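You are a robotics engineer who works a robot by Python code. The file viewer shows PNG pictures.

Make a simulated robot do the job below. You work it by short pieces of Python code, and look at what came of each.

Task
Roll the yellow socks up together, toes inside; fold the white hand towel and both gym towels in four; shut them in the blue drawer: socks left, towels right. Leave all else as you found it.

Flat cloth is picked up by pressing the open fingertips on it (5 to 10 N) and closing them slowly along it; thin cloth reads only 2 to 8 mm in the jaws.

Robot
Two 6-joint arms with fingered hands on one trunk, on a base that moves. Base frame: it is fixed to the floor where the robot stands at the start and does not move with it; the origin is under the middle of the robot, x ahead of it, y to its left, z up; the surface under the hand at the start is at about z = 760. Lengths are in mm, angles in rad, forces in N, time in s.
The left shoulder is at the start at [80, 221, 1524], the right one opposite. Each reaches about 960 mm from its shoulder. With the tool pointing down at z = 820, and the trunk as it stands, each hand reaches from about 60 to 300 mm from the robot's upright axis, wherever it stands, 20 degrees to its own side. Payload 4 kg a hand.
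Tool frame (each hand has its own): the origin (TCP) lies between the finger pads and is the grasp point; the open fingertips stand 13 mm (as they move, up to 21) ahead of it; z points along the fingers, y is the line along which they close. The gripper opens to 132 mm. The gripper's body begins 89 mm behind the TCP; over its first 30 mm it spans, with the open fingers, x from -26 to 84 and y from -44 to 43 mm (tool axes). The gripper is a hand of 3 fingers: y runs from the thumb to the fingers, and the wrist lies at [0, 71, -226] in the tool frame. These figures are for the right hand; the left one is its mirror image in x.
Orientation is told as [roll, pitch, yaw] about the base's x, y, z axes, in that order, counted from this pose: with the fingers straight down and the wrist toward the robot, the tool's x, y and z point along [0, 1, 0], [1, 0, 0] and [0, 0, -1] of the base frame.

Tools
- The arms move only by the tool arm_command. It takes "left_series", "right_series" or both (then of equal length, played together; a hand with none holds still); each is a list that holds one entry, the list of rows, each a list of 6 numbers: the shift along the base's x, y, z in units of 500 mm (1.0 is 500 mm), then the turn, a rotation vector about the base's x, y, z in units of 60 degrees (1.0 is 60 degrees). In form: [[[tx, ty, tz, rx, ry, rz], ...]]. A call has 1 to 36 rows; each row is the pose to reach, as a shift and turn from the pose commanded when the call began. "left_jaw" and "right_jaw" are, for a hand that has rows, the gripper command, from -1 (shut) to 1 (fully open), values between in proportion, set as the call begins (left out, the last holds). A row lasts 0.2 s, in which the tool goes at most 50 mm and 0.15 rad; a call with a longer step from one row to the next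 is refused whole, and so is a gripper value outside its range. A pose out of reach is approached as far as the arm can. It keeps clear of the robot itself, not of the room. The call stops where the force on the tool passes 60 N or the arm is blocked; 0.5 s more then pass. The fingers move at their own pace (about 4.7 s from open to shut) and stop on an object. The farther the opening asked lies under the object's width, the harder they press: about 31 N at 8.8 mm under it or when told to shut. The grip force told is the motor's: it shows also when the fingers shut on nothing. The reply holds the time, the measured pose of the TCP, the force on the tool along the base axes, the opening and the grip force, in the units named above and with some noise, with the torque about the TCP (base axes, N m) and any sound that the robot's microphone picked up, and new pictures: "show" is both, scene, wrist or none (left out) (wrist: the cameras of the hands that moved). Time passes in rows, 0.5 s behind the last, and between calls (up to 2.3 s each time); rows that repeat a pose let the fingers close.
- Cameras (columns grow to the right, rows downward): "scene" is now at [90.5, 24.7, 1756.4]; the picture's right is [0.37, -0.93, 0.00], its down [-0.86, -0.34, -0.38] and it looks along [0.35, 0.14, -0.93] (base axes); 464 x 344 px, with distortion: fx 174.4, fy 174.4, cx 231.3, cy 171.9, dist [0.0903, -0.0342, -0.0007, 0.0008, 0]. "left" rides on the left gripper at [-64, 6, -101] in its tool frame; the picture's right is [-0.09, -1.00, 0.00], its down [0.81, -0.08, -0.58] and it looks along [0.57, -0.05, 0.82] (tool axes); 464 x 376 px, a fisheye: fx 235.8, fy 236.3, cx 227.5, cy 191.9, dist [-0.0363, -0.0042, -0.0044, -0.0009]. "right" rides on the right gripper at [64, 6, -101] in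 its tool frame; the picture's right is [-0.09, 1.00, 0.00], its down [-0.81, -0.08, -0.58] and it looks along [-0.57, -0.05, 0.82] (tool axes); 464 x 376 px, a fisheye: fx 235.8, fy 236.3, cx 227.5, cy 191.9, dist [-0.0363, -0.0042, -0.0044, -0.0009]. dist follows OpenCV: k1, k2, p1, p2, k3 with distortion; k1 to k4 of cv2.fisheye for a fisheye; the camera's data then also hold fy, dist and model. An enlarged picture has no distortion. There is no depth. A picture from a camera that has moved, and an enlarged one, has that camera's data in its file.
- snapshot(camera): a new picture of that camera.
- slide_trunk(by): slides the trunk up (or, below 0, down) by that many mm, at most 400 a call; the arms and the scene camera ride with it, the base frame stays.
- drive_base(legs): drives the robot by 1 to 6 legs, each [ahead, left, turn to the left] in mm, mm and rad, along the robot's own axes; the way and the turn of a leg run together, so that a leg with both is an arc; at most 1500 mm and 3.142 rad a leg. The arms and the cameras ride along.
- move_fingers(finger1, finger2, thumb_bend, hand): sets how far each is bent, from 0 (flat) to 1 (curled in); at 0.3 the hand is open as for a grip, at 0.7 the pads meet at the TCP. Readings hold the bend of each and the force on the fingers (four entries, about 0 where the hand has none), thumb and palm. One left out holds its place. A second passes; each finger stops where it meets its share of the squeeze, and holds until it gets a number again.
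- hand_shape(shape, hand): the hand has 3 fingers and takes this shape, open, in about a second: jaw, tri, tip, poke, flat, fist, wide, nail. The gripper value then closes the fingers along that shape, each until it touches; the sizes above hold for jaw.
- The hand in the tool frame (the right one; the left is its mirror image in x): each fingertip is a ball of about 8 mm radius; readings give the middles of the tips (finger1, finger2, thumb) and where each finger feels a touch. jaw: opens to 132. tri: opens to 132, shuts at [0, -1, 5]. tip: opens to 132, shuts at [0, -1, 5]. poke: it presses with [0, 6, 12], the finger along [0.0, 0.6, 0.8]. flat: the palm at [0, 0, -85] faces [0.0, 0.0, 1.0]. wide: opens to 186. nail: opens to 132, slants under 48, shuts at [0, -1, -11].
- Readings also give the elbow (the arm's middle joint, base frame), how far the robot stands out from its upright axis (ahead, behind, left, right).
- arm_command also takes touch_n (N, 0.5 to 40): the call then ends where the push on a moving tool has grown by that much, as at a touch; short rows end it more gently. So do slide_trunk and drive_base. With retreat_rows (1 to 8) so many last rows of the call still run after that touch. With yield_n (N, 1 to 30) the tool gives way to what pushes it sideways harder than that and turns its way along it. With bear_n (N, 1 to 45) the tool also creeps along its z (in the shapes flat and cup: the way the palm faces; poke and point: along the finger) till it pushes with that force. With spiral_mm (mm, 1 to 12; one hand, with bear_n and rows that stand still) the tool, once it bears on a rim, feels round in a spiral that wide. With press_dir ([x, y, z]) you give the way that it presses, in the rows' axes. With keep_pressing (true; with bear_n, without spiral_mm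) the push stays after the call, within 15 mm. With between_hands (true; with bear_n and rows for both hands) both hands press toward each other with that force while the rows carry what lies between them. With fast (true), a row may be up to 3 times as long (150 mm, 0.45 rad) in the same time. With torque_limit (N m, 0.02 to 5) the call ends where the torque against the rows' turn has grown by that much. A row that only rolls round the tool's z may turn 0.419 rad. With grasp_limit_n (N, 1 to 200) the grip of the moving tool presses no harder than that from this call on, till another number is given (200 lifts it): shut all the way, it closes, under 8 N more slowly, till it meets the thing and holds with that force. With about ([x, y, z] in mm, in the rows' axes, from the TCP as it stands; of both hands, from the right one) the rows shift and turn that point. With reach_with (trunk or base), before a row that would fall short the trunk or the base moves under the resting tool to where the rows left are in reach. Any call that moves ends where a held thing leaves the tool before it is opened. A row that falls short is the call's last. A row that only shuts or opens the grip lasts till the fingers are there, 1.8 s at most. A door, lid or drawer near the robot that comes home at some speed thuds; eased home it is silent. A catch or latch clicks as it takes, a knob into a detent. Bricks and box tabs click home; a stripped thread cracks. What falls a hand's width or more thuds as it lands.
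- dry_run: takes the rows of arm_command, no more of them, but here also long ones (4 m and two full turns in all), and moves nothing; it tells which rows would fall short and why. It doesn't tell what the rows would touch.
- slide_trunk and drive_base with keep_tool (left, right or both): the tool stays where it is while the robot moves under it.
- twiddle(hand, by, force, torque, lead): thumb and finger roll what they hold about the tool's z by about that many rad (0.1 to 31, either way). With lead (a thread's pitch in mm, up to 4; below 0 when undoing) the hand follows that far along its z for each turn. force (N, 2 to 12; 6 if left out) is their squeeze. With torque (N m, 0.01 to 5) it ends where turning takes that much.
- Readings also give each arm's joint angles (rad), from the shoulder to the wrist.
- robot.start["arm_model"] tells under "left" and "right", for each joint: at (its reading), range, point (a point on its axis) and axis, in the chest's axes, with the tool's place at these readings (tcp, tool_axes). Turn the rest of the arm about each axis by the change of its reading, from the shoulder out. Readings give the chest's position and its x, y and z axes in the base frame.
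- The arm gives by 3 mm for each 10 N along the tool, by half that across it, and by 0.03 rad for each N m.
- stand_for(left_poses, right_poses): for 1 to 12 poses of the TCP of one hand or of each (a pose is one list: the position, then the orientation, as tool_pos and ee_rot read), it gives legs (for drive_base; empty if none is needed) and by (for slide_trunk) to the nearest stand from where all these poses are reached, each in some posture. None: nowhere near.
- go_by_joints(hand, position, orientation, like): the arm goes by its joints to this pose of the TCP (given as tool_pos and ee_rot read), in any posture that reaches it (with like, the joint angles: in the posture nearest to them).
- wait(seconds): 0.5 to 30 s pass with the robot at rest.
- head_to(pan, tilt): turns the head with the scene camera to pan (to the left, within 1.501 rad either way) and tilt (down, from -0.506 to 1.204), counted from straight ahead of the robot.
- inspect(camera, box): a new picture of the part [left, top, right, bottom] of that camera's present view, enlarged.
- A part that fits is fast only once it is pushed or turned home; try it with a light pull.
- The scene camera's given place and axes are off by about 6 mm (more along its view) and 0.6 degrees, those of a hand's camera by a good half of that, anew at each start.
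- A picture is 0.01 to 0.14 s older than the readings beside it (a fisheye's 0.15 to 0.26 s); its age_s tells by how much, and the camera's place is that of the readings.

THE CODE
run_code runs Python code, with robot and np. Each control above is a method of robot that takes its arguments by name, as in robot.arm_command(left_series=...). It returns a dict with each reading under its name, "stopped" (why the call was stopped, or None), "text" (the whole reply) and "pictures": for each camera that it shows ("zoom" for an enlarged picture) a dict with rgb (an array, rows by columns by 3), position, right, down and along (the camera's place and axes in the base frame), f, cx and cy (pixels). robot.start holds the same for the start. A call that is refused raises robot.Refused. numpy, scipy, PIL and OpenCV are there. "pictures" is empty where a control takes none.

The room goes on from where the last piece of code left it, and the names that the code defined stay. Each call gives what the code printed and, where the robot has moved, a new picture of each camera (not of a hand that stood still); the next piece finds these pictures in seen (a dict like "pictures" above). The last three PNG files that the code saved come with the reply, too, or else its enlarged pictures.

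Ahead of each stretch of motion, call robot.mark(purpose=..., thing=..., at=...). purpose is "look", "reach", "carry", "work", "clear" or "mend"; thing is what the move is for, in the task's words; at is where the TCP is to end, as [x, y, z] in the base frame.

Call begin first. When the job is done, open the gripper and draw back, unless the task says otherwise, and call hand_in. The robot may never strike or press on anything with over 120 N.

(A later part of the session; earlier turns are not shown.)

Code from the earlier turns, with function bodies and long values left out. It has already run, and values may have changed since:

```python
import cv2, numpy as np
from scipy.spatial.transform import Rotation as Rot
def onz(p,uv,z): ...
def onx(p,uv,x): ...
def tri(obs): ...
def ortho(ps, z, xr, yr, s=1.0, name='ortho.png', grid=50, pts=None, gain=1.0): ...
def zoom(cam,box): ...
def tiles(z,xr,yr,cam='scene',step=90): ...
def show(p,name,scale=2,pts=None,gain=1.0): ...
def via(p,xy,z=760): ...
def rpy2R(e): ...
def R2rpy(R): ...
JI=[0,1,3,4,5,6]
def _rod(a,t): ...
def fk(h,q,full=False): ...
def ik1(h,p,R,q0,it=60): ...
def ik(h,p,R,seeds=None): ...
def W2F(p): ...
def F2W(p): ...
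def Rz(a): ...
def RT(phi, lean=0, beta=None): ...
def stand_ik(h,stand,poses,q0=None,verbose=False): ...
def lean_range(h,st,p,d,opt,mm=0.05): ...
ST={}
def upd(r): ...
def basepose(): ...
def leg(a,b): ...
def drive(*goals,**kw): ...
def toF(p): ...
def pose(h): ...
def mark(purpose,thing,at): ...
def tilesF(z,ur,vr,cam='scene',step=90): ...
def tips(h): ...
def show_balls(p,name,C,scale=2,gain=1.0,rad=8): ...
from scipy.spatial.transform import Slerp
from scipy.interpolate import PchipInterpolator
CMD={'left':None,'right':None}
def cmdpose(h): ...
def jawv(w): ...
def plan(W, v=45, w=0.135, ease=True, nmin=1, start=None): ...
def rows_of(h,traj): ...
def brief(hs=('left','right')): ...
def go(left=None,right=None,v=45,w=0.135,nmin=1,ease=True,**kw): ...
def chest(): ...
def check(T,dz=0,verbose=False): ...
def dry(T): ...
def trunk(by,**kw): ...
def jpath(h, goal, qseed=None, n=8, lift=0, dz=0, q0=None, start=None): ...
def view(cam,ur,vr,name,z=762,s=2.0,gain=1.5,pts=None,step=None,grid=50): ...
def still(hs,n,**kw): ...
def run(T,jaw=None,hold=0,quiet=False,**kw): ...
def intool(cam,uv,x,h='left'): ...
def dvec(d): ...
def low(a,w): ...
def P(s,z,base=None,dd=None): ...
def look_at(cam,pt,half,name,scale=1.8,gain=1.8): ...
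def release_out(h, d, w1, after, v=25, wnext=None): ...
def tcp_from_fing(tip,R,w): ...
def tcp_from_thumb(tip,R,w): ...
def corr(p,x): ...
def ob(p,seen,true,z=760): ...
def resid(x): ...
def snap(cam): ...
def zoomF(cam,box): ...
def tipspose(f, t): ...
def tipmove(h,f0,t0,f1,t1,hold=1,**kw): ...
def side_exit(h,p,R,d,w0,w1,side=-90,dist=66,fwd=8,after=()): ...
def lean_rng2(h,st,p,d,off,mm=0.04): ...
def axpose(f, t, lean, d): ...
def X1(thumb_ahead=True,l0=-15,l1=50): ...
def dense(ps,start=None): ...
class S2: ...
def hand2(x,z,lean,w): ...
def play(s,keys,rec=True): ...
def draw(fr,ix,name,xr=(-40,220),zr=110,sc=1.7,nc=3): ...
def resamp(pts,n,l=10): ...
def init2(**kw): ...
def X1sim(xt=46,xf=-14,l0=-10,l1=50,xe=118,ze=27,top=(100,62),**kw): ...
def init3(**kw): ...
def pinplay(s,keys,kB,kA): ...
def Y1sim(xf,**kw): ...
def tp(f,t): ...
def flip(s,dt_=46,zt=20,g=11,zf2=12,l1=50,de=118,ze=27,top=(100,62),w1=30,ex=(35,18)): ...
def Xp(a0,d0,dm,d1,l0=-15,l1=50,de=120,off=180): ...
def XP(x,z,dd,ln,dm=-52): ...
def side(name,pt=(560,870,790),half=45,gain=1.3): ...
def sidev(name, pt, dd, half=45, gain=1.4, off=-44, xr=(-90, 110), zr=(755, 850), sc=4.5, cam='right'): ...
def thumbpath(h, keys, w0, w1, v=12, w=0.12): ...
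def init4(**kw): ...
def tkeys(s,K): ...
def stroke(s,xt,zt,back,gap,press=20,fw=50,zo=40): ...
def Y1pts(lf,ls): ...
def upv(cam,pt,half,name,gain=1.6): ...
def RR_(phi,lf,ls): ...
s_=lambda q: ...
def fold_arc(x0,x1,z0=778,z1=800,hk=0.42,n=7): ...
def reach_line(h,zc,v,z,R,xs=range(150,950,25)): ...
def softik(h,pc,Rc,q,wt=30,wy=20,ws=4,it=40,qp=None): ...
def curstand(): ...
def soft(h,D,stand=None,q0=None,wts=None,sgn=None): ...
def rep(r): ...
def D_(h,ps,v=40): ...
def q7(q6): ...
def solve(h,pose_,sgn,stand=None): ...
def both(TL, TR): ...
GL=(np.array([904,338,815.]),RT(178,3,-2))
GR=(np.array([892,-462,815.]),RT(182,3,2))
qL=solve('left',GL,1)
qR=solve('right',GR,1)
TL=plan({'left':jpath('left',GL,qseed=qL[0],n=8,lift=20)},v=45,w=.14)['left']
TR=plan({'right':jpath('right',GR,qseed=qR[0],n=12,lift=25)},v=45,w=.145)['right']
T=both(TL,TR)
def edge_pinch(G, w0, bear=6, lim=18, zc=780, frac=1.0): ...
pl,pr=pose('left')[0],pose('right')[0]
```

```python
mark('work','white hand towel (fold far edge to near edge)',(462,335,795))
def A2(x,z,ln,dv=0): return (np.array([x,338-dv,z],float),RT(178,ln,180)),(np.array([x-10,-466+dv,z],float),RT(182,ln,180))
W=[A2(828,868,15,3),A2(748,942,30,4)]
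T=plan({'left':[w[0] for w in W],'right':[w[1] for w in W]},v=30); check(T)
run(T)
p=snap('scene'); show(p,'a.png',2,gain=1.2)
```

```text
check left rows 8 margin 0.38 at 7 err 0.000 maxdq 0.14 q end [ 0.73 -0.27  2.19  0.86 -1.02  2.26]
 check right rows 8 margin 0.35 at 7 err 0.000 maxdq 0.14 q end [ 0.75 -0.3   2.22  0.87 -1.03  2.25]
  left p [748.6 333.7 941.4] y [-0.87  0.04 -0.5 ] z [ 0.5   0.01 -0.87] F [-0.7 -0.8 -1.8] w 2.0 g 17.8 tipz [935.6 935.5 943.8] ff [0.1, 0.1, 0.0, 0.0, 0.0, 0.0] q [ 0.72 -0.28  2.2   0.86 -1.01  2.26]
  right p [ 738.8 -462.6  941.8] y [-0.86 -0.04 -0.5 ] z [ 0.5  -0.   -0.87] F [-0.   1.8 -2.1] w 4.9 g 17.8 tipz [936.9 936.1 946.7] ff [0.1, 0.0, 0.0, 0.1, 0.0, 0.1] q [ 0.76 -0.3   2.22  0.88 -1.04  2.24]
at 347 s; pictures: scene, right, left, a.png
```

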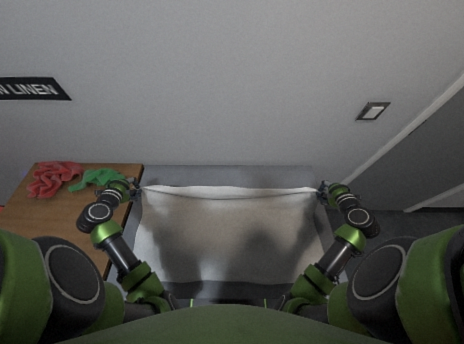

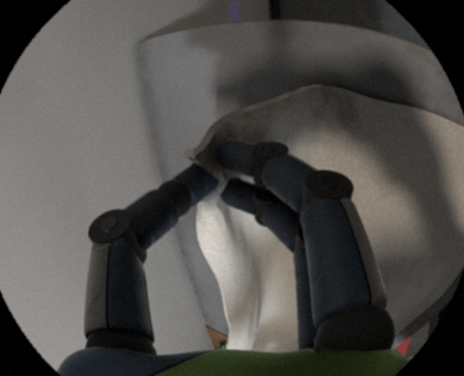

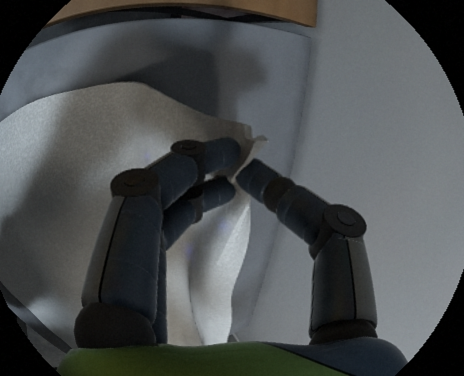

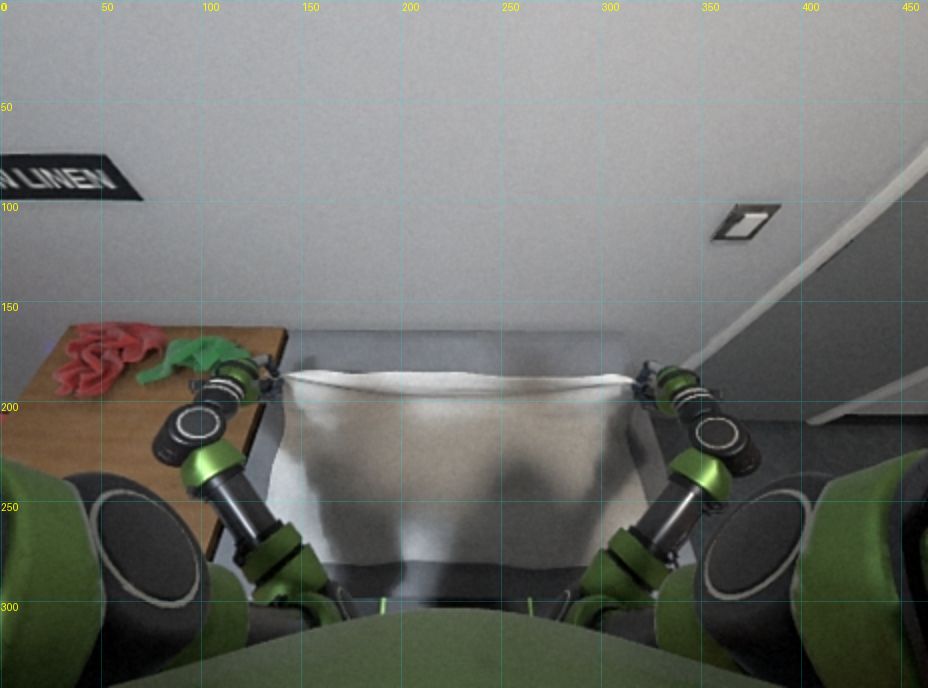

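```python
b=basepose(); drive((b[0]-170,b[1],b[2])); CMD['left']=CMD['right']=None; brief()
p=snap('scene'); show(p,'a.png',2,gain=1.2)
view('left',(380,720),(220,440),'b.png',z=764,s=2.5,gain=1.3)
view('right',(380,720),(-570,-350),'c.png',z=764,s=2.5,gain=1.3)
```

```text
drive [[-170.      0.69    0.  ]] stopped None -> [117.  -59.    0.3]
  left p [573.4 334.3 940.9] y [-0.87  0.04 -0.5 ] z [ 0.5   0.   -0.87] F [-0.7 -0.8 -1.7] w 2.0 g 17.9 tipz [935.1 935.  943.2] ff [0.0, 0.1, 0.1, 0.1, 0.0, 0.0] q [ 0.72 -0.28  2.2   0.86 -1.01  2.26]
  right p [ 565.4 -461.8  941.4] y [-0.86 -0.04 -0.5 ] z [ 0.5   0.   -0.87] F [ 0.5  2.  -1.9] w 4.9 g 18.8 tipz [936.5 935.7 946.3] ff [0.0, 0.0, 0.1, 0.0, 0.0, 0.0] q [ 0.76 -0.3   2.22  0.88 -1.04  2.24]
at 351 s; pictures: scene, right, left, a.png, b.png, c.png
```

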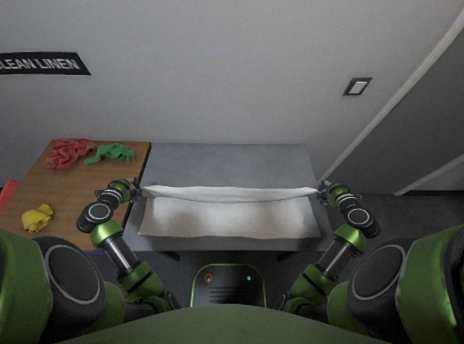

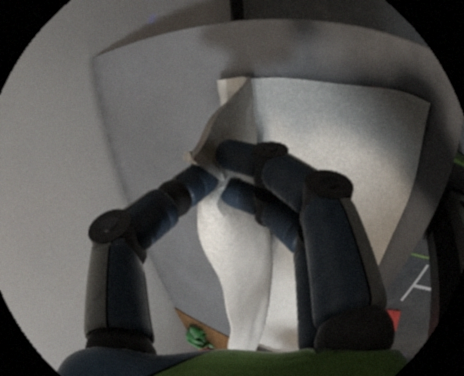

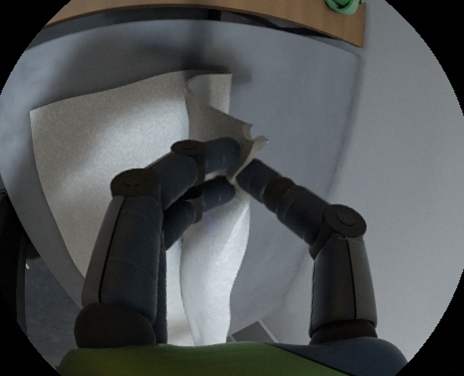

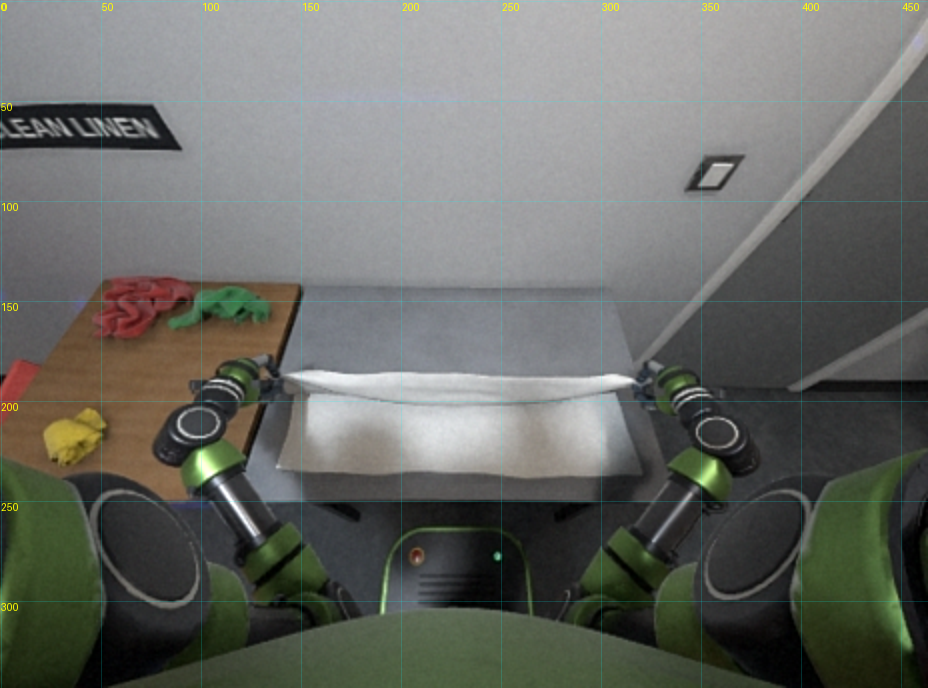

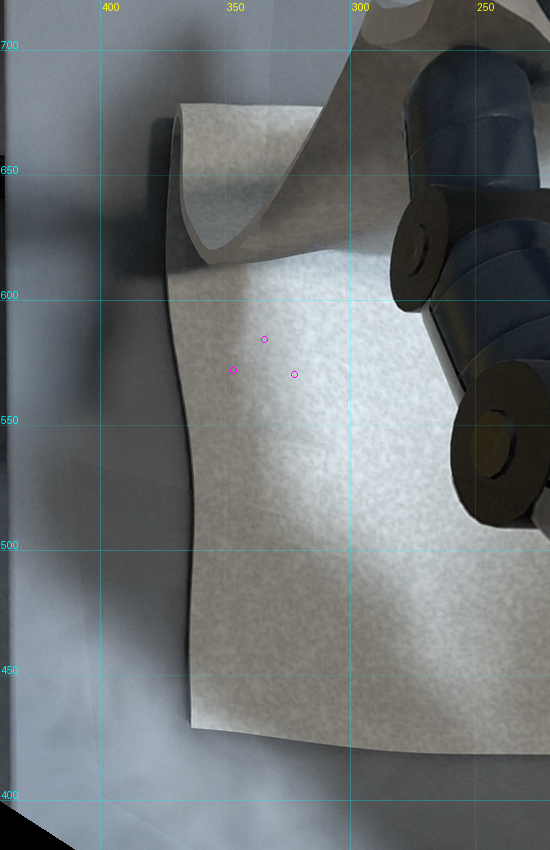

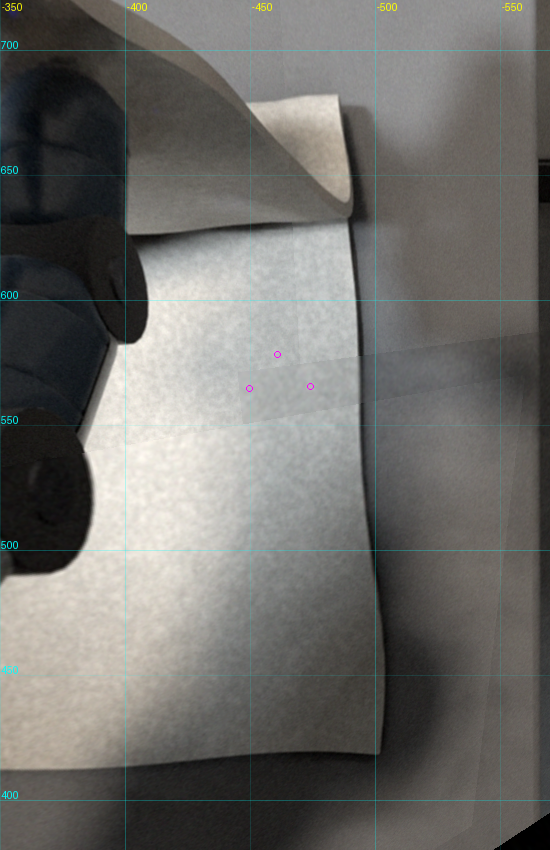

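```python
def A2(x,z,ln,dv=0): return (np.array([x,335-dv,z],float),RT(178,ln,180)),(np.array([x-12,-471+dv,z],float),RT(182,ln,180))
W=[A2(518,895,42,3),A2(476,842,52,2)]
T=plan({'left':[w[0] for w in W],'right':[w[1] for w in W]},v=25); check(T)
run(T)
z=look_at('scene',(470,-70,820),110,'a.png',2.0,1.2)
p=snap('left'); show(p,'b.png',2,gain=1.3)
p=snap('right'); show(p,'c.png',2,gain=1.3)
```

```text
check left rows 7 margin 0.39 at 0 err 0.000 maxdq 0.19 q end [ 1.25 -0.47  1.81  1.67 -1.3   1.3 ]
 check right rows 7 margin 0.36 at 0 err 0.000 maxdq 0.19 q end [ 1.34 -0.47  1.81  1.65 -1.37  1.3 ]
  note: ["left hand out of reach, approached as far as the arm can: row 3 (row 3: the arm would meet the robot's body; short by 16.0 mm and 0.052 rad)"]
  left p [540.5 332.6 917.1] y [-0.8   0.03 -0.6 ] z [ 0.6   0.01 -0.8 ] F [-0.5 -0.6 -1.6] w 2.0 g 18.2 tipz [911.2 910.9 920.7] ff [0.0, 0.0, 0.1, 0.0, 0.0, 0.1] q [ 0.86 -0.4   2.15  1.16 -0.96  1.94]
  right p [ 517.2 -467.2  906.1] y [-0.77 -0.04 -0.63] z [ 0.64 -0.   -0.77] F [ 0.3  2.5 -2.2] w 4.8 g 17.4 tipz [901.3 900.4 913. ] ff [0.1, 0.0, 0.1, 0.1, 0.0, 0.0] q [ 1.   -0.44  2.12  1.3  -1.06  1.78]
at 352 s; pictures: scene, right, left, a.png, b.png, c.png
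```

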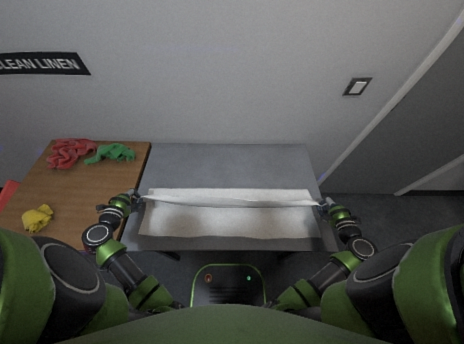

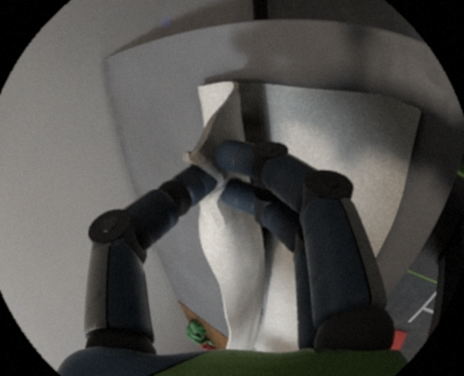

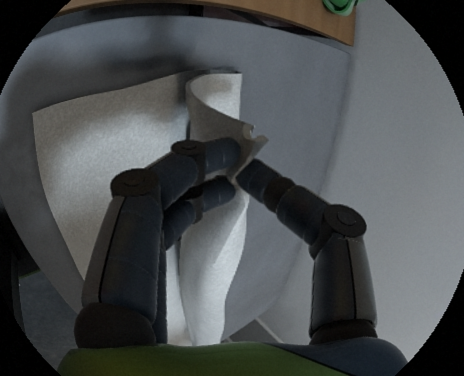

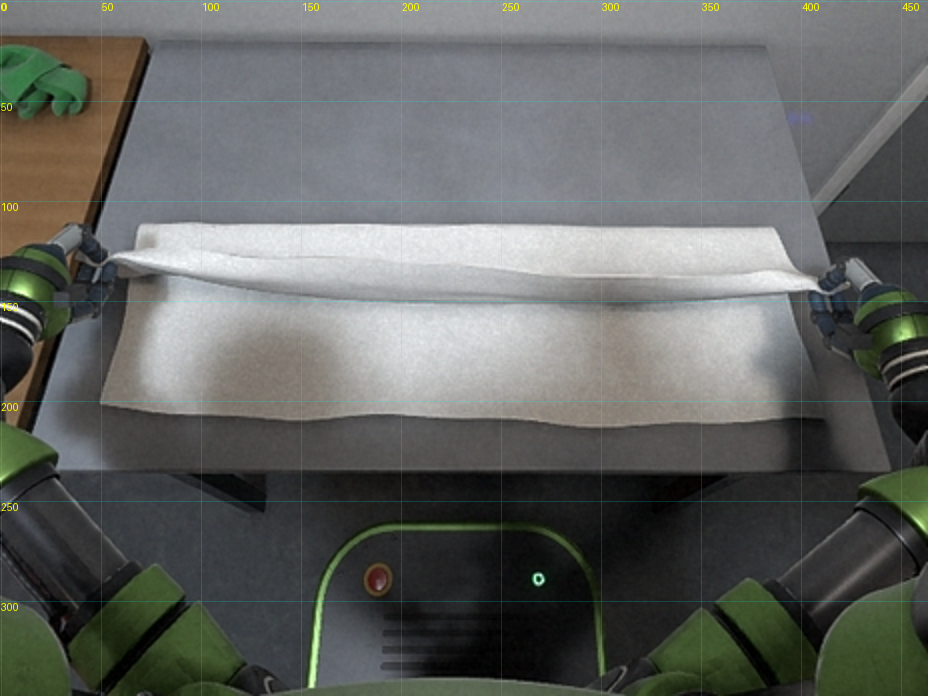

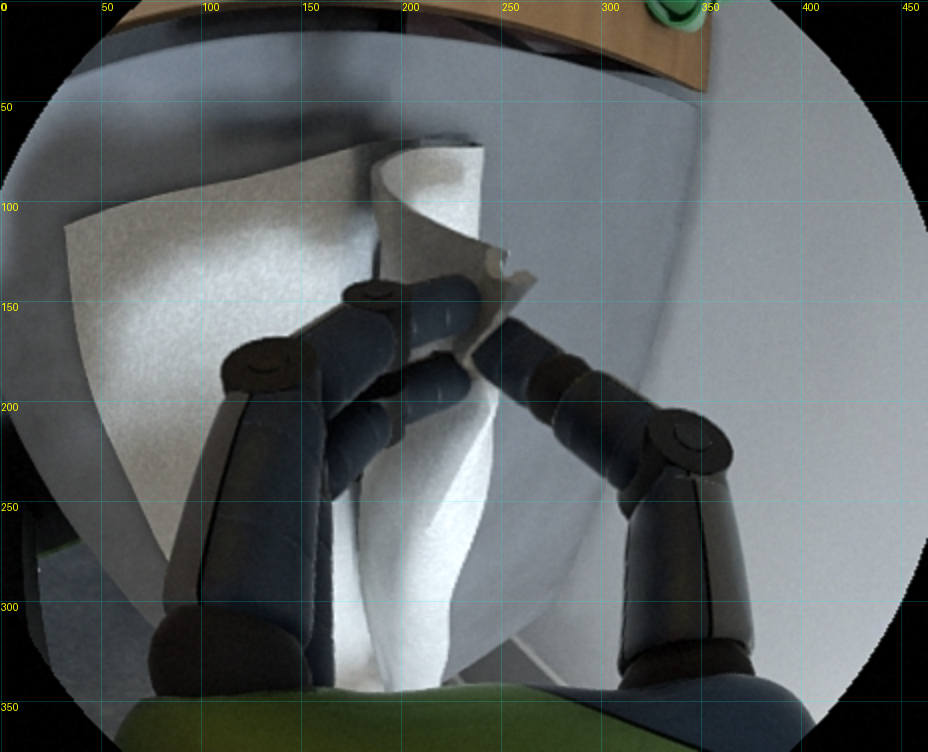

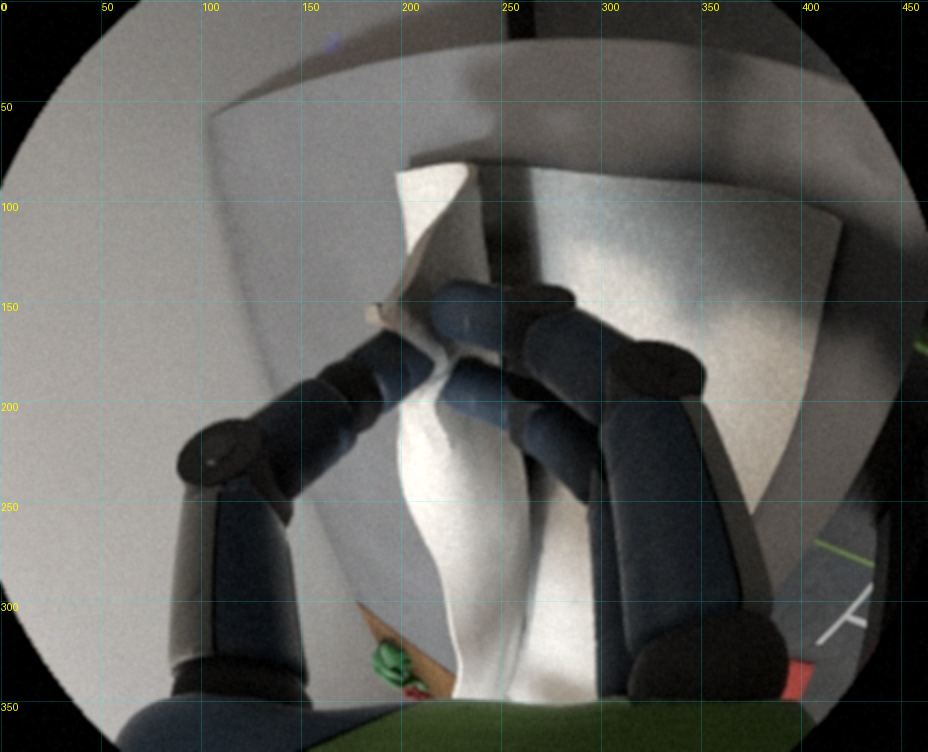

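```python
print(ST['left_elbow'] if 'left_elbow' in ST else [k for k in ST])
def dryq(T):
    a={h+'_series':[rows_of(h,T[h])] for h in T}; r=robot.dry_run(**a); t=r['text'].split('\n'); return [l for l in t if 'fingertips' not in l]
def A2(x,z,ln,dv=0,ph=178): return (np.array([x,335-dv,z],float),RT(ph,ln,180)),(np.array([x-12,-471+dv,z],float),RT(360-ph,ln,180))
for ph,l1,l2 in ((178,38,45),(178,35,38),(165,38,45),(155,38,45),(155,42,52)):
    W=[A2(500,865,l1,3,ph),A2(466,796,l2,0,ph)]
    T=plan({'left':[w[0] for w in W],'right':[w[1] for w in W]},v=25); print(ph,l1,l2,len(T['left']),dryq(T))
```

```text
[110.0, 93.0, 1031.0]
178 38 45 7 ["left hand would fall short: row 1, 2, 3, 4, 5, 6, 7 (row 1: the arm would meet the robot's body; short by 11.0 mm and 0.0 rad; another posture of the arm reaches the last pose; with reach_with the robot looks for a place from which the rows are in reach)"]
178 35 38 7 ["left hand would fall short: row 1, 2, 3, 4, 5, 6, 7 (row 1: the arm would meet the robot's body; short by 11.0 mm and 0.0 rad; another posture of the arm reaches the last pose; with reach_with the robot looks for a place from which the rows are in reach)"]
165 38 45 7 ["left hand would fall short: row 1, 2, 3, 4, 5, 6, 7 (row 1: the arm would meet the robot's body; short by 11.0 mm and 0.035 rad; another posture of the arm reaches the last pose; with reach_with the robot looks for a place from which the rows are in reach)"]
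155 38 45 8 ["left hand would fall short: row 1, 2, 3 (row 1: the arm would meet the robot's body; short by 7.0 mm and 0.052 rad; another posture of the arm reaches the last pose; with reach_with the robot looks for a place from which the rows are in reach)"]
155 42 52 8 ["left hand would fall short: row 1, 2, 3, 4, 5, 6, 7, 8 (row 1: the arm would meet the robot's body; short by 8.0 mm and 0.052 rad; another posture of the arm reaches the last pose; with reach_with the robot looks for a place from which the rows are in reach)"]
at 352 s; pictures: scene
```

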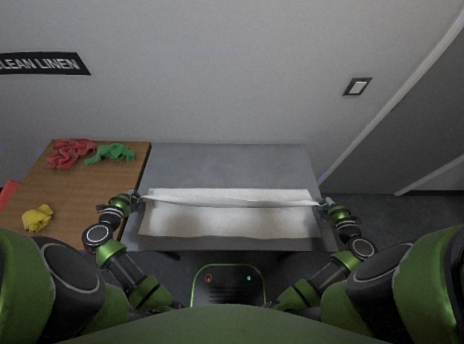

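```python
def skel(h,q6,stand):
    u,v,psi,zc=stand; Rb=Rz(psi); o=np.array([u,v,zc]); Pp,Rr,pts,axs=fk(h,q7(q6),True)
    return dict(sh=o+Rb@pts[1],el=o+Rb@pts[2],fa=o+Rb@pts[3],wr=o+Rb@pts[4],w2=o+Rb@pts[5],palm=o+Rb@(Pp-Rr[:,2]*115),tcp=o+Rb@Pp,elc=pts[2])
for h in ('left','right'):
    s=skel(h,np.array(ST[h+'_joint angles'])[JI],curstand()); print(h,{k:np.round(v).tolist() for k,v in s.items()},ST[h+'_elbow'])
W=[A2(500,865,45,3),A2(466,796,55,0)]
D=plan({'left':[w[0] for w in W]},v=25)['left']
for st in ((117,-59,0,1391),(60,-59,0,1391),(10,-59,0,1391),(117,-59,0,1460),(-40,-59,0,1391)):
    r=soft('left',D,st,sgn=1); print(st,rep(r),[np.round(skel('left',q,st)['elc']).tolist() for q in r[3][[0,3,-1]]])
```

```text
left {'sh': [195.0, 154.0, 1392.0], 'el': [123.0, 69.0, 1032.0], 'fa': [197.0, 156.0, 1014.0], 'wr': [345.0, 331.0, 1057.0], 'w2': [414.0, 330.0, 1041.0], 'palm': [468.0, 330.0, 1011.0], 'tcp': [538.0, 331.0, 920.0], 'elc': [4.0, 134.0, -359.0]} [110.0, 93.0, 1031.0]
right {'sh': [197.0, -287.0, 1391.0], 'el': [130.0, -181.0, 1036.0], 'fa': [191.0, -276.0, 1010.0], 'wr': [316.0, -470.0, 1035.0], 'w2': [385.0, -469.0, 1023.0], 'palm': [441.0, -468.0, 995.0], 'tcp': [514.0, -468.0, 906.0], 'elc': [9.0, -116.0, -355.0]} [164.0, -151.0, 1036.0]
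(117, -59, 0, 1391) start dev [0. 0.] max tilt 1 yaw 0 end [ 0. -0.] perr 0.0 dq 0.16 [[0.0, 127.0, -357.0], [16.0, 94.0, -350.0], [46.0, 104.0, -357.0]]
(60, -59, 0, 1391) start dev [0. 0.] max tilt 1 yaw 0 end [ 0. -0.] perr 0.0 dq 0.19 [[17.0, 167.0, -368.0], [7.0, 133.0, -360.0], [26.0, 133.0, -363.0]]
(10, -59, 0, 1391) start dev [0. 0.] max tilt 1 yaw 1 end [0. 0.] perr 0.0 dq 0.21 [[44.0, 197.0, -374.0], [19.0, 167.0, -368.0], [29.0, 164.0, -369.0]]
(117, -59, 0, 1460) start dev [0. 0.] max tilt 1 yaw 0 end [ 0. -0.] perr 0.0 dq 0.15 [[4.0, 131.0, -359.0], [26.0, 114.0, -358.0], [56.0, 143.0, -368.0]]
(-40, -59, 0, 1391) start dev [0. 0.] max tilt 1 yaw 1 end [0. 0.] perr 0.0 dq 0.24 [[79.0, 221.0, -376.0], [45.0, 196.0, -374.0], [47.0, 193.0, -374.0]]
at 352 s; pictures: none, as the robot has not moved
```

```python
b=basepose(); drive((b[0]-110,b[1],b[2]),keep_tool='both'); CMD['left']=CMD['right']=None; brief()
W=[A2(492,858,47,2),A2(468,808,55,0)]
T=plan({'left':[w[0] for w in W],'right':[w[1] for w in W]},v=22); check(T); m=dryq(T); print(m)
if 'every row' in m[0]:
    run(T)
    z=look_at('scene',(470,-70,790),100,'a.png',2.0,1.2)
    p=snap('left'); show(p,'b.png',2,gain=1.3)
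    p=snap('right'); show(p,'c.png',2,gain=1.3)
```

```text
drive [[-110.      0.61    0.  ]] stopped None -> [  9.1 -65.2   0.3]
  left p [540.7 333.  915.9] y [-0.8   0.03 -0.6 ] z [ 0.6   0.01 -0.8 ] F [-1.2 -1.2 -1.4] w 2.0 g 17.6 tipz [910.  909.7 919.5] ff [0.0, 0.1, 0.0, 0.0, 0.0, 0.0] q [ 0.59 -0.18  1.97  0.95 -0.76  2.16]
  right p [ 517.1 -466.3  905.3] y [-0.77 -0.03 -0.63] z [ 0.63 -0.   -0.77] F [-0.1  2.1 -2.1] w 4.8 g 17.4 tipz [900.5 899.6 912.2] ff [0.0, 0.1, 0.0, 0.0, 0.0, 0.1] q [ 0.68 -0.24  1.97  1.12 -0.78  1.99]
 check left rows 8 margin 0.62 at 0 err 0.000 maxdq 0.17 q end [ 0.86 -0.29  1.55  1.92 -0.96  1.08]
 check right rows 8 margin 0.61 at 0 err 0.000 maxdq 0.14 q end [ 0.92 -0.31  1.56  1.89 -1.01  1.1 ]
['every row is in reach']
  left p [467.2 334.5 808.4] y [-0.57  0.04 -0.82] z [ 0.82 -0.   -0.57] F [-1.2 -0.6 -1.4] w 2.2 g 17.6 tipz [802.4 801.8 815. ] ff [0.1, 0.1, 0.0, 0.0, 0.0, 0.1] q [ 0.86 -0.3   1.56  1.92 -0.97  1.09]
  right p [ 456.1 -470.8  807.7] y [-0.57 -0.04 -0.82] z [ 0.82  0.   -0.57] F [ 0.3  2.6 -3.1] w 4.8 g 18.0 tipz [803.3 803.7 817.6] ff [0.0, 0.0, 0.0, 0.0, 0.1, 0.0] q [ 0.94 -0.31  1.56  1.88 -1.03  1.11]
at 358 s; pictures: scene, right, left, a.png, b.png, c.png
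```

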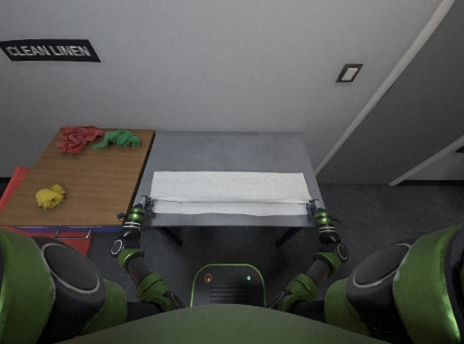

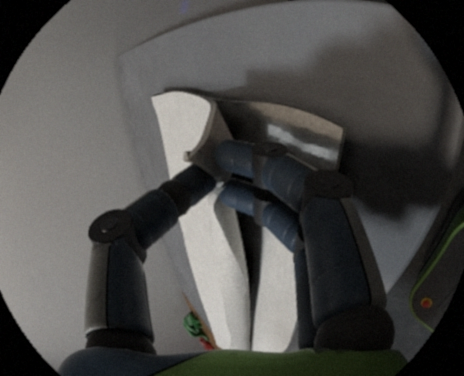

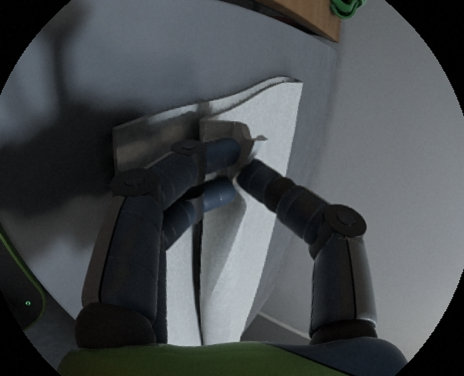

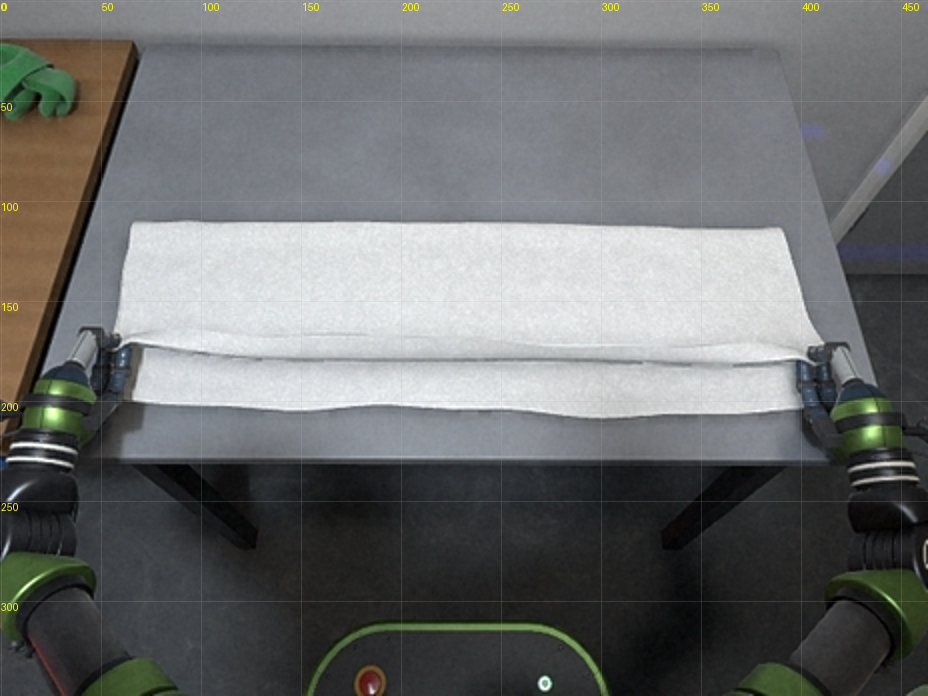

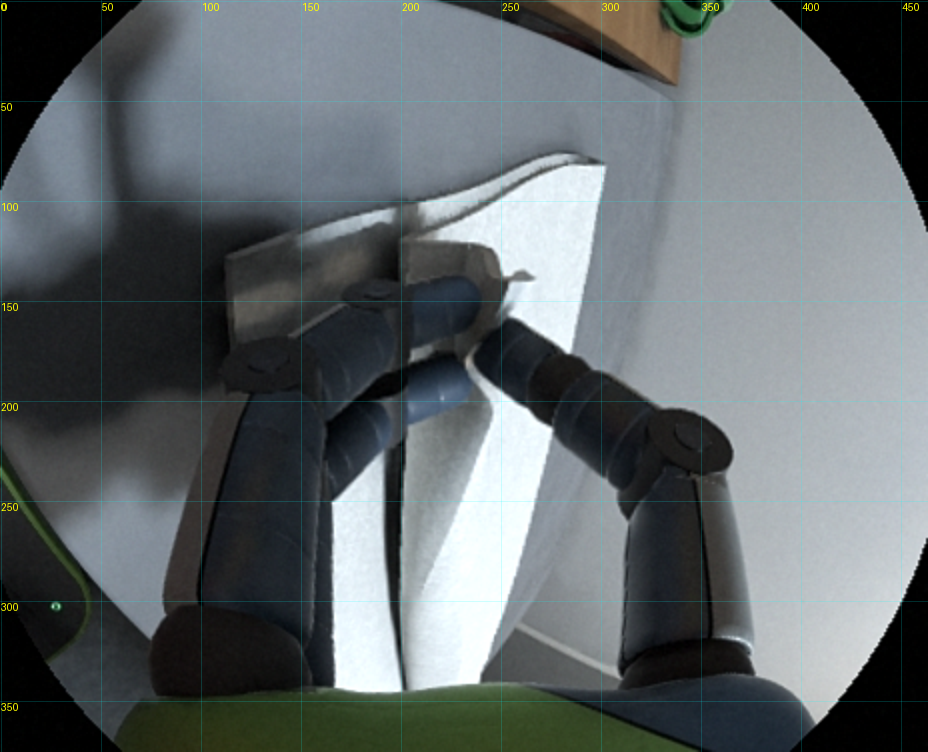

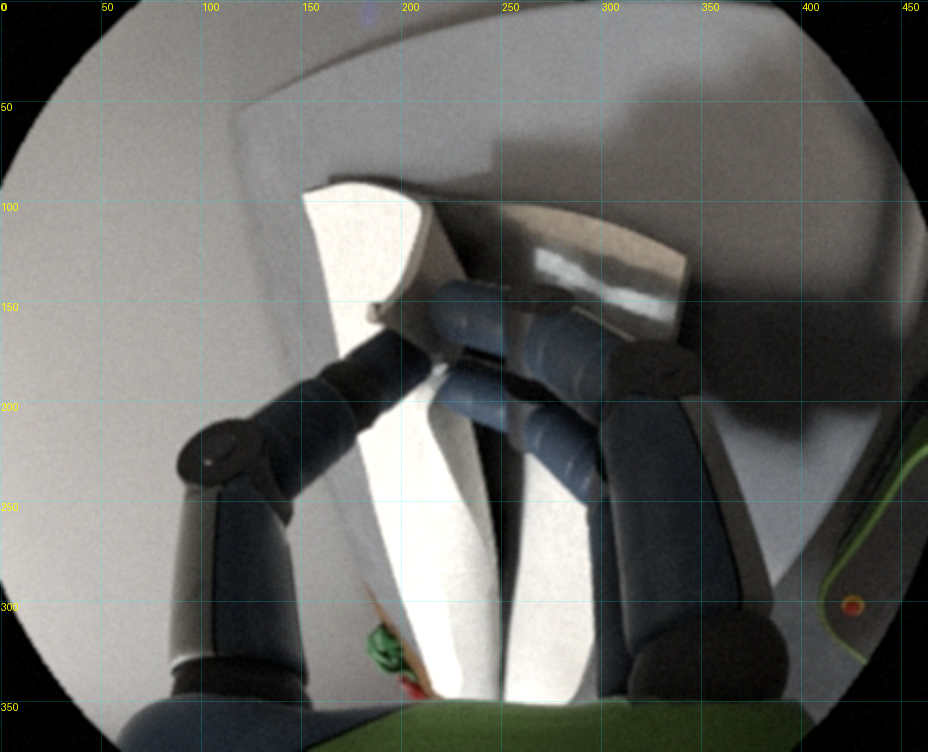

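```python
view('scene',(350,750),(-580,450),'a.png',z=766,s=1.2,gain=1.0)
view('left',(400,720),(250,420),'b.png',z=768,s=2.6,gain=1.0)
z=look_at('left',(475,345,800),70,'c.png',2.0,1.3)
```

```text
at 358 s; pictures: a.png, b.png, c.png
```

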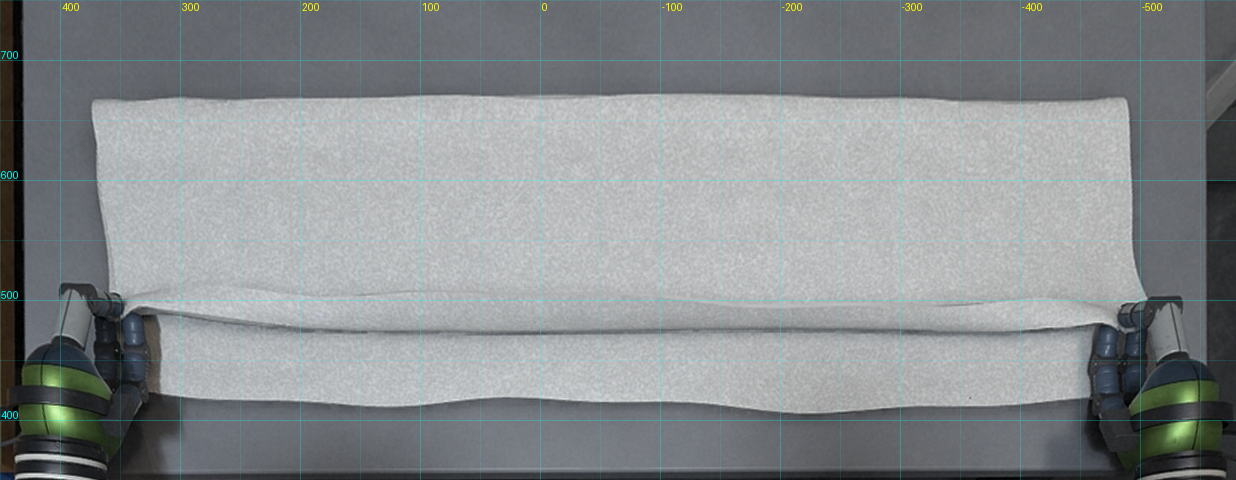

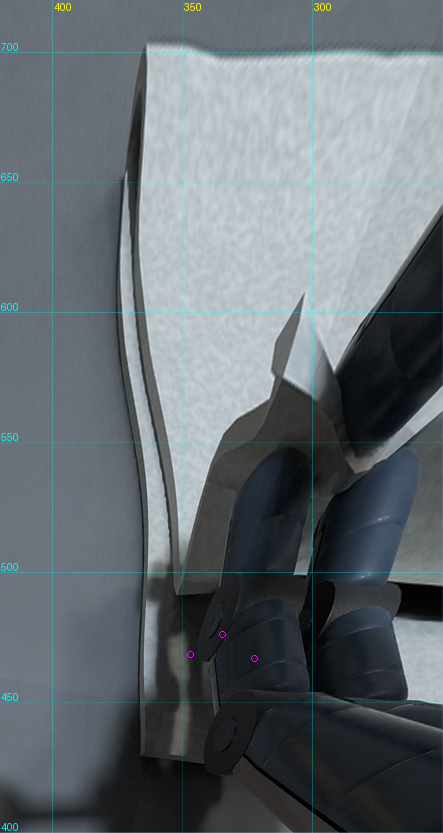

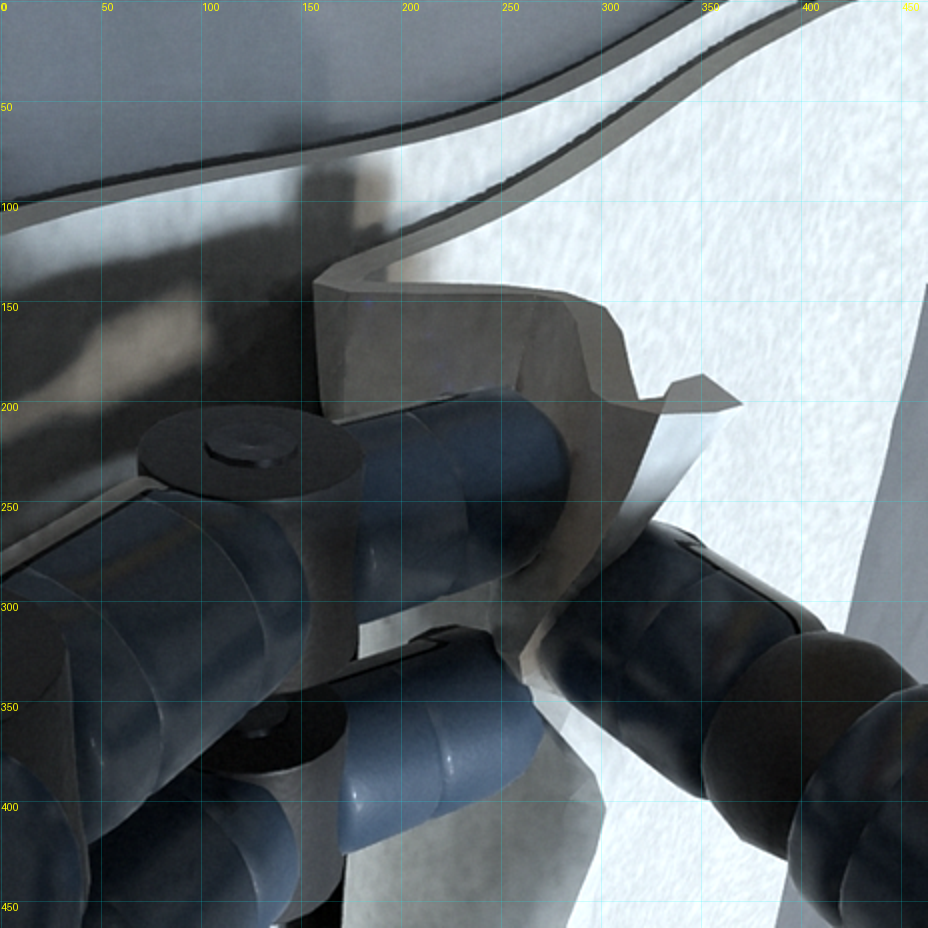

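```python
W=[A2(446,802,55,-3),A2(430,795,55,-4)]
T=plan({'left':[w[0] for w in W],'right':[w[1] for w in W]},v=12); m=dryq(T); print(m)
if 'every row' in m[0]:
    run(T)
    view('scene',(350,750),(-580,450),'a.png',z=766,s=1.2,gain=1.0)
    p=snap('left'); show(p,'b.png',2,gain=1.2)
    p=snap('right'); show(p,'c.png',2,gain=1.2)
```

```text
['every row is in reach']
  left p [429.4 338.6 795.9] y [-0.57  0.03 -0.82] z [ 0.82 -0.   -0.57] F [-1.  -2.6 -1.5] w 2.2 g 18.1 tipz [789.9 789.3 802.6] ff [0.1, 0.0, 0.0, 0.0, 0.1, 0.0] q [ 1.01 -0.34  1.54  1.87 -1.12  1.09]
  right p [ 417.6 -473.7  794.7] y [-0.57 -0.04 -0.82] z [ 0.82  0.01 -0.57] F [ 0.6  4.3 -3.2] w 4.8 g 17.9 tipz [790.3 790.7 803.8] ff [0.0, 0.0, 0.0, 0.1, 0.0, 0.0] q [ 1.09 -0.34  1.54  1.84 -1.18  1.1 ]
at 359 s; pictures: scene, right, left, a.png, b.png, c.png
```

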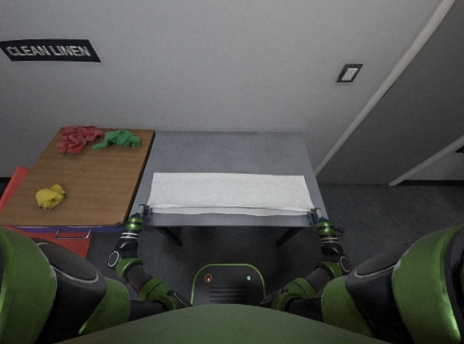

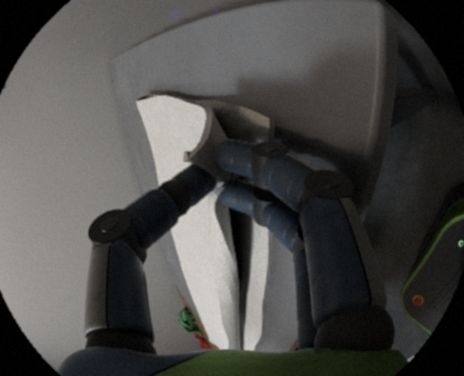

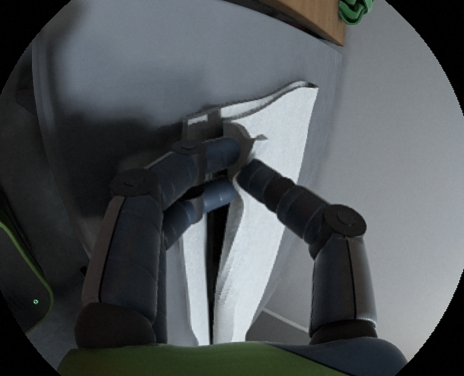

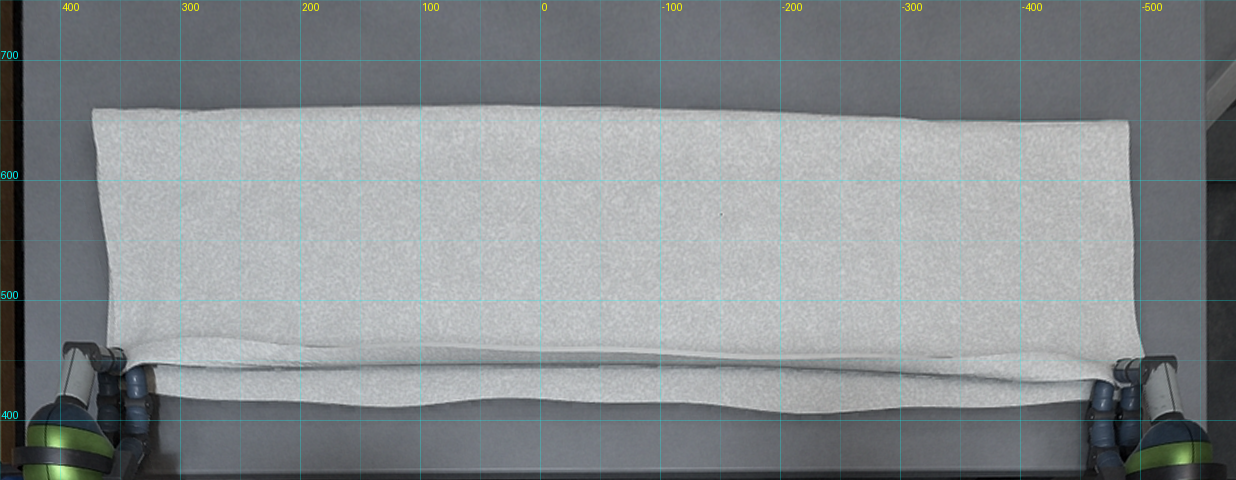

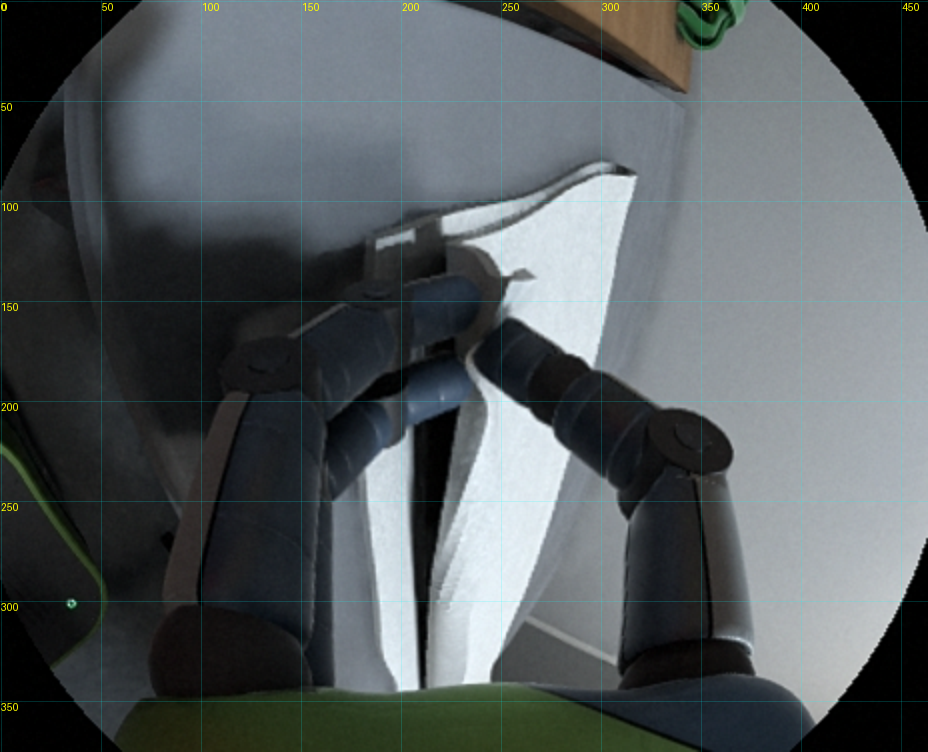

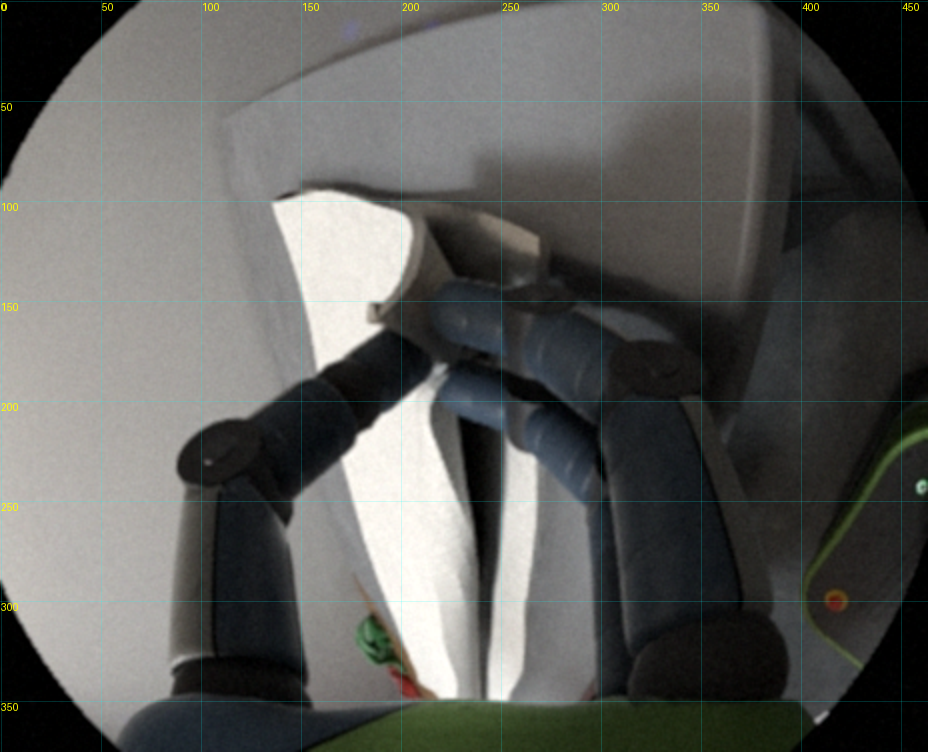

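```python
mark('clear','white hand towel',(360,338,860))
T={}
for h in ('left','right'):
    p,R=cmdpose(h); rows=[(p-R[:,1]*2.8*(i+1),R) for i in range(4)]; p2=rows[-1][0]
    T[h]=rows+plan({h:[(p2+[-35,0,4],R),(p2+[-55,0,45],RT(178 if h=='left' else 182,40,180))]},v=20,start={h:(p2,R)},nmin=6)[h]
m=dryq(T); print(m)
run(T,jaw={'left':28,'right':28})
PS=view('scene',(350,750),(-580,450),'a.png',z=768,s=1.2,gain=1.0)
```

```text
['every row is in reach']
  left p [381.  338.4 848.7] y [-0.76  0.03 -0.64] z [ 0.64  0.   -0.76] F [-0.9  0.3 -1.1] w 28.9 g 0.1 tipz [830.6 830.9 861. ] ff [0.0, 0.0, 0.1, 0.1, 0.1, 0.0] q [ 1.09 -0.46  1.96  1.42 -1.11  1.56]
  right p [ 369.  -473.8  848.2] y [-0.77 -0.04 -0.64] z [ 0.64  0.   -0.77] F [ 0.1  1.1 -2.4] w 27.0 g 0.0 tipz [830.6 829.9 859.8] ff [0.1, 0.0, 0.0, 0.0, 0.0, 0.0] q [ 1.18 -0.46  1.96  1.41 -1.2   1.54]
at 363 s; pictures: scene, right, left, a.png
```

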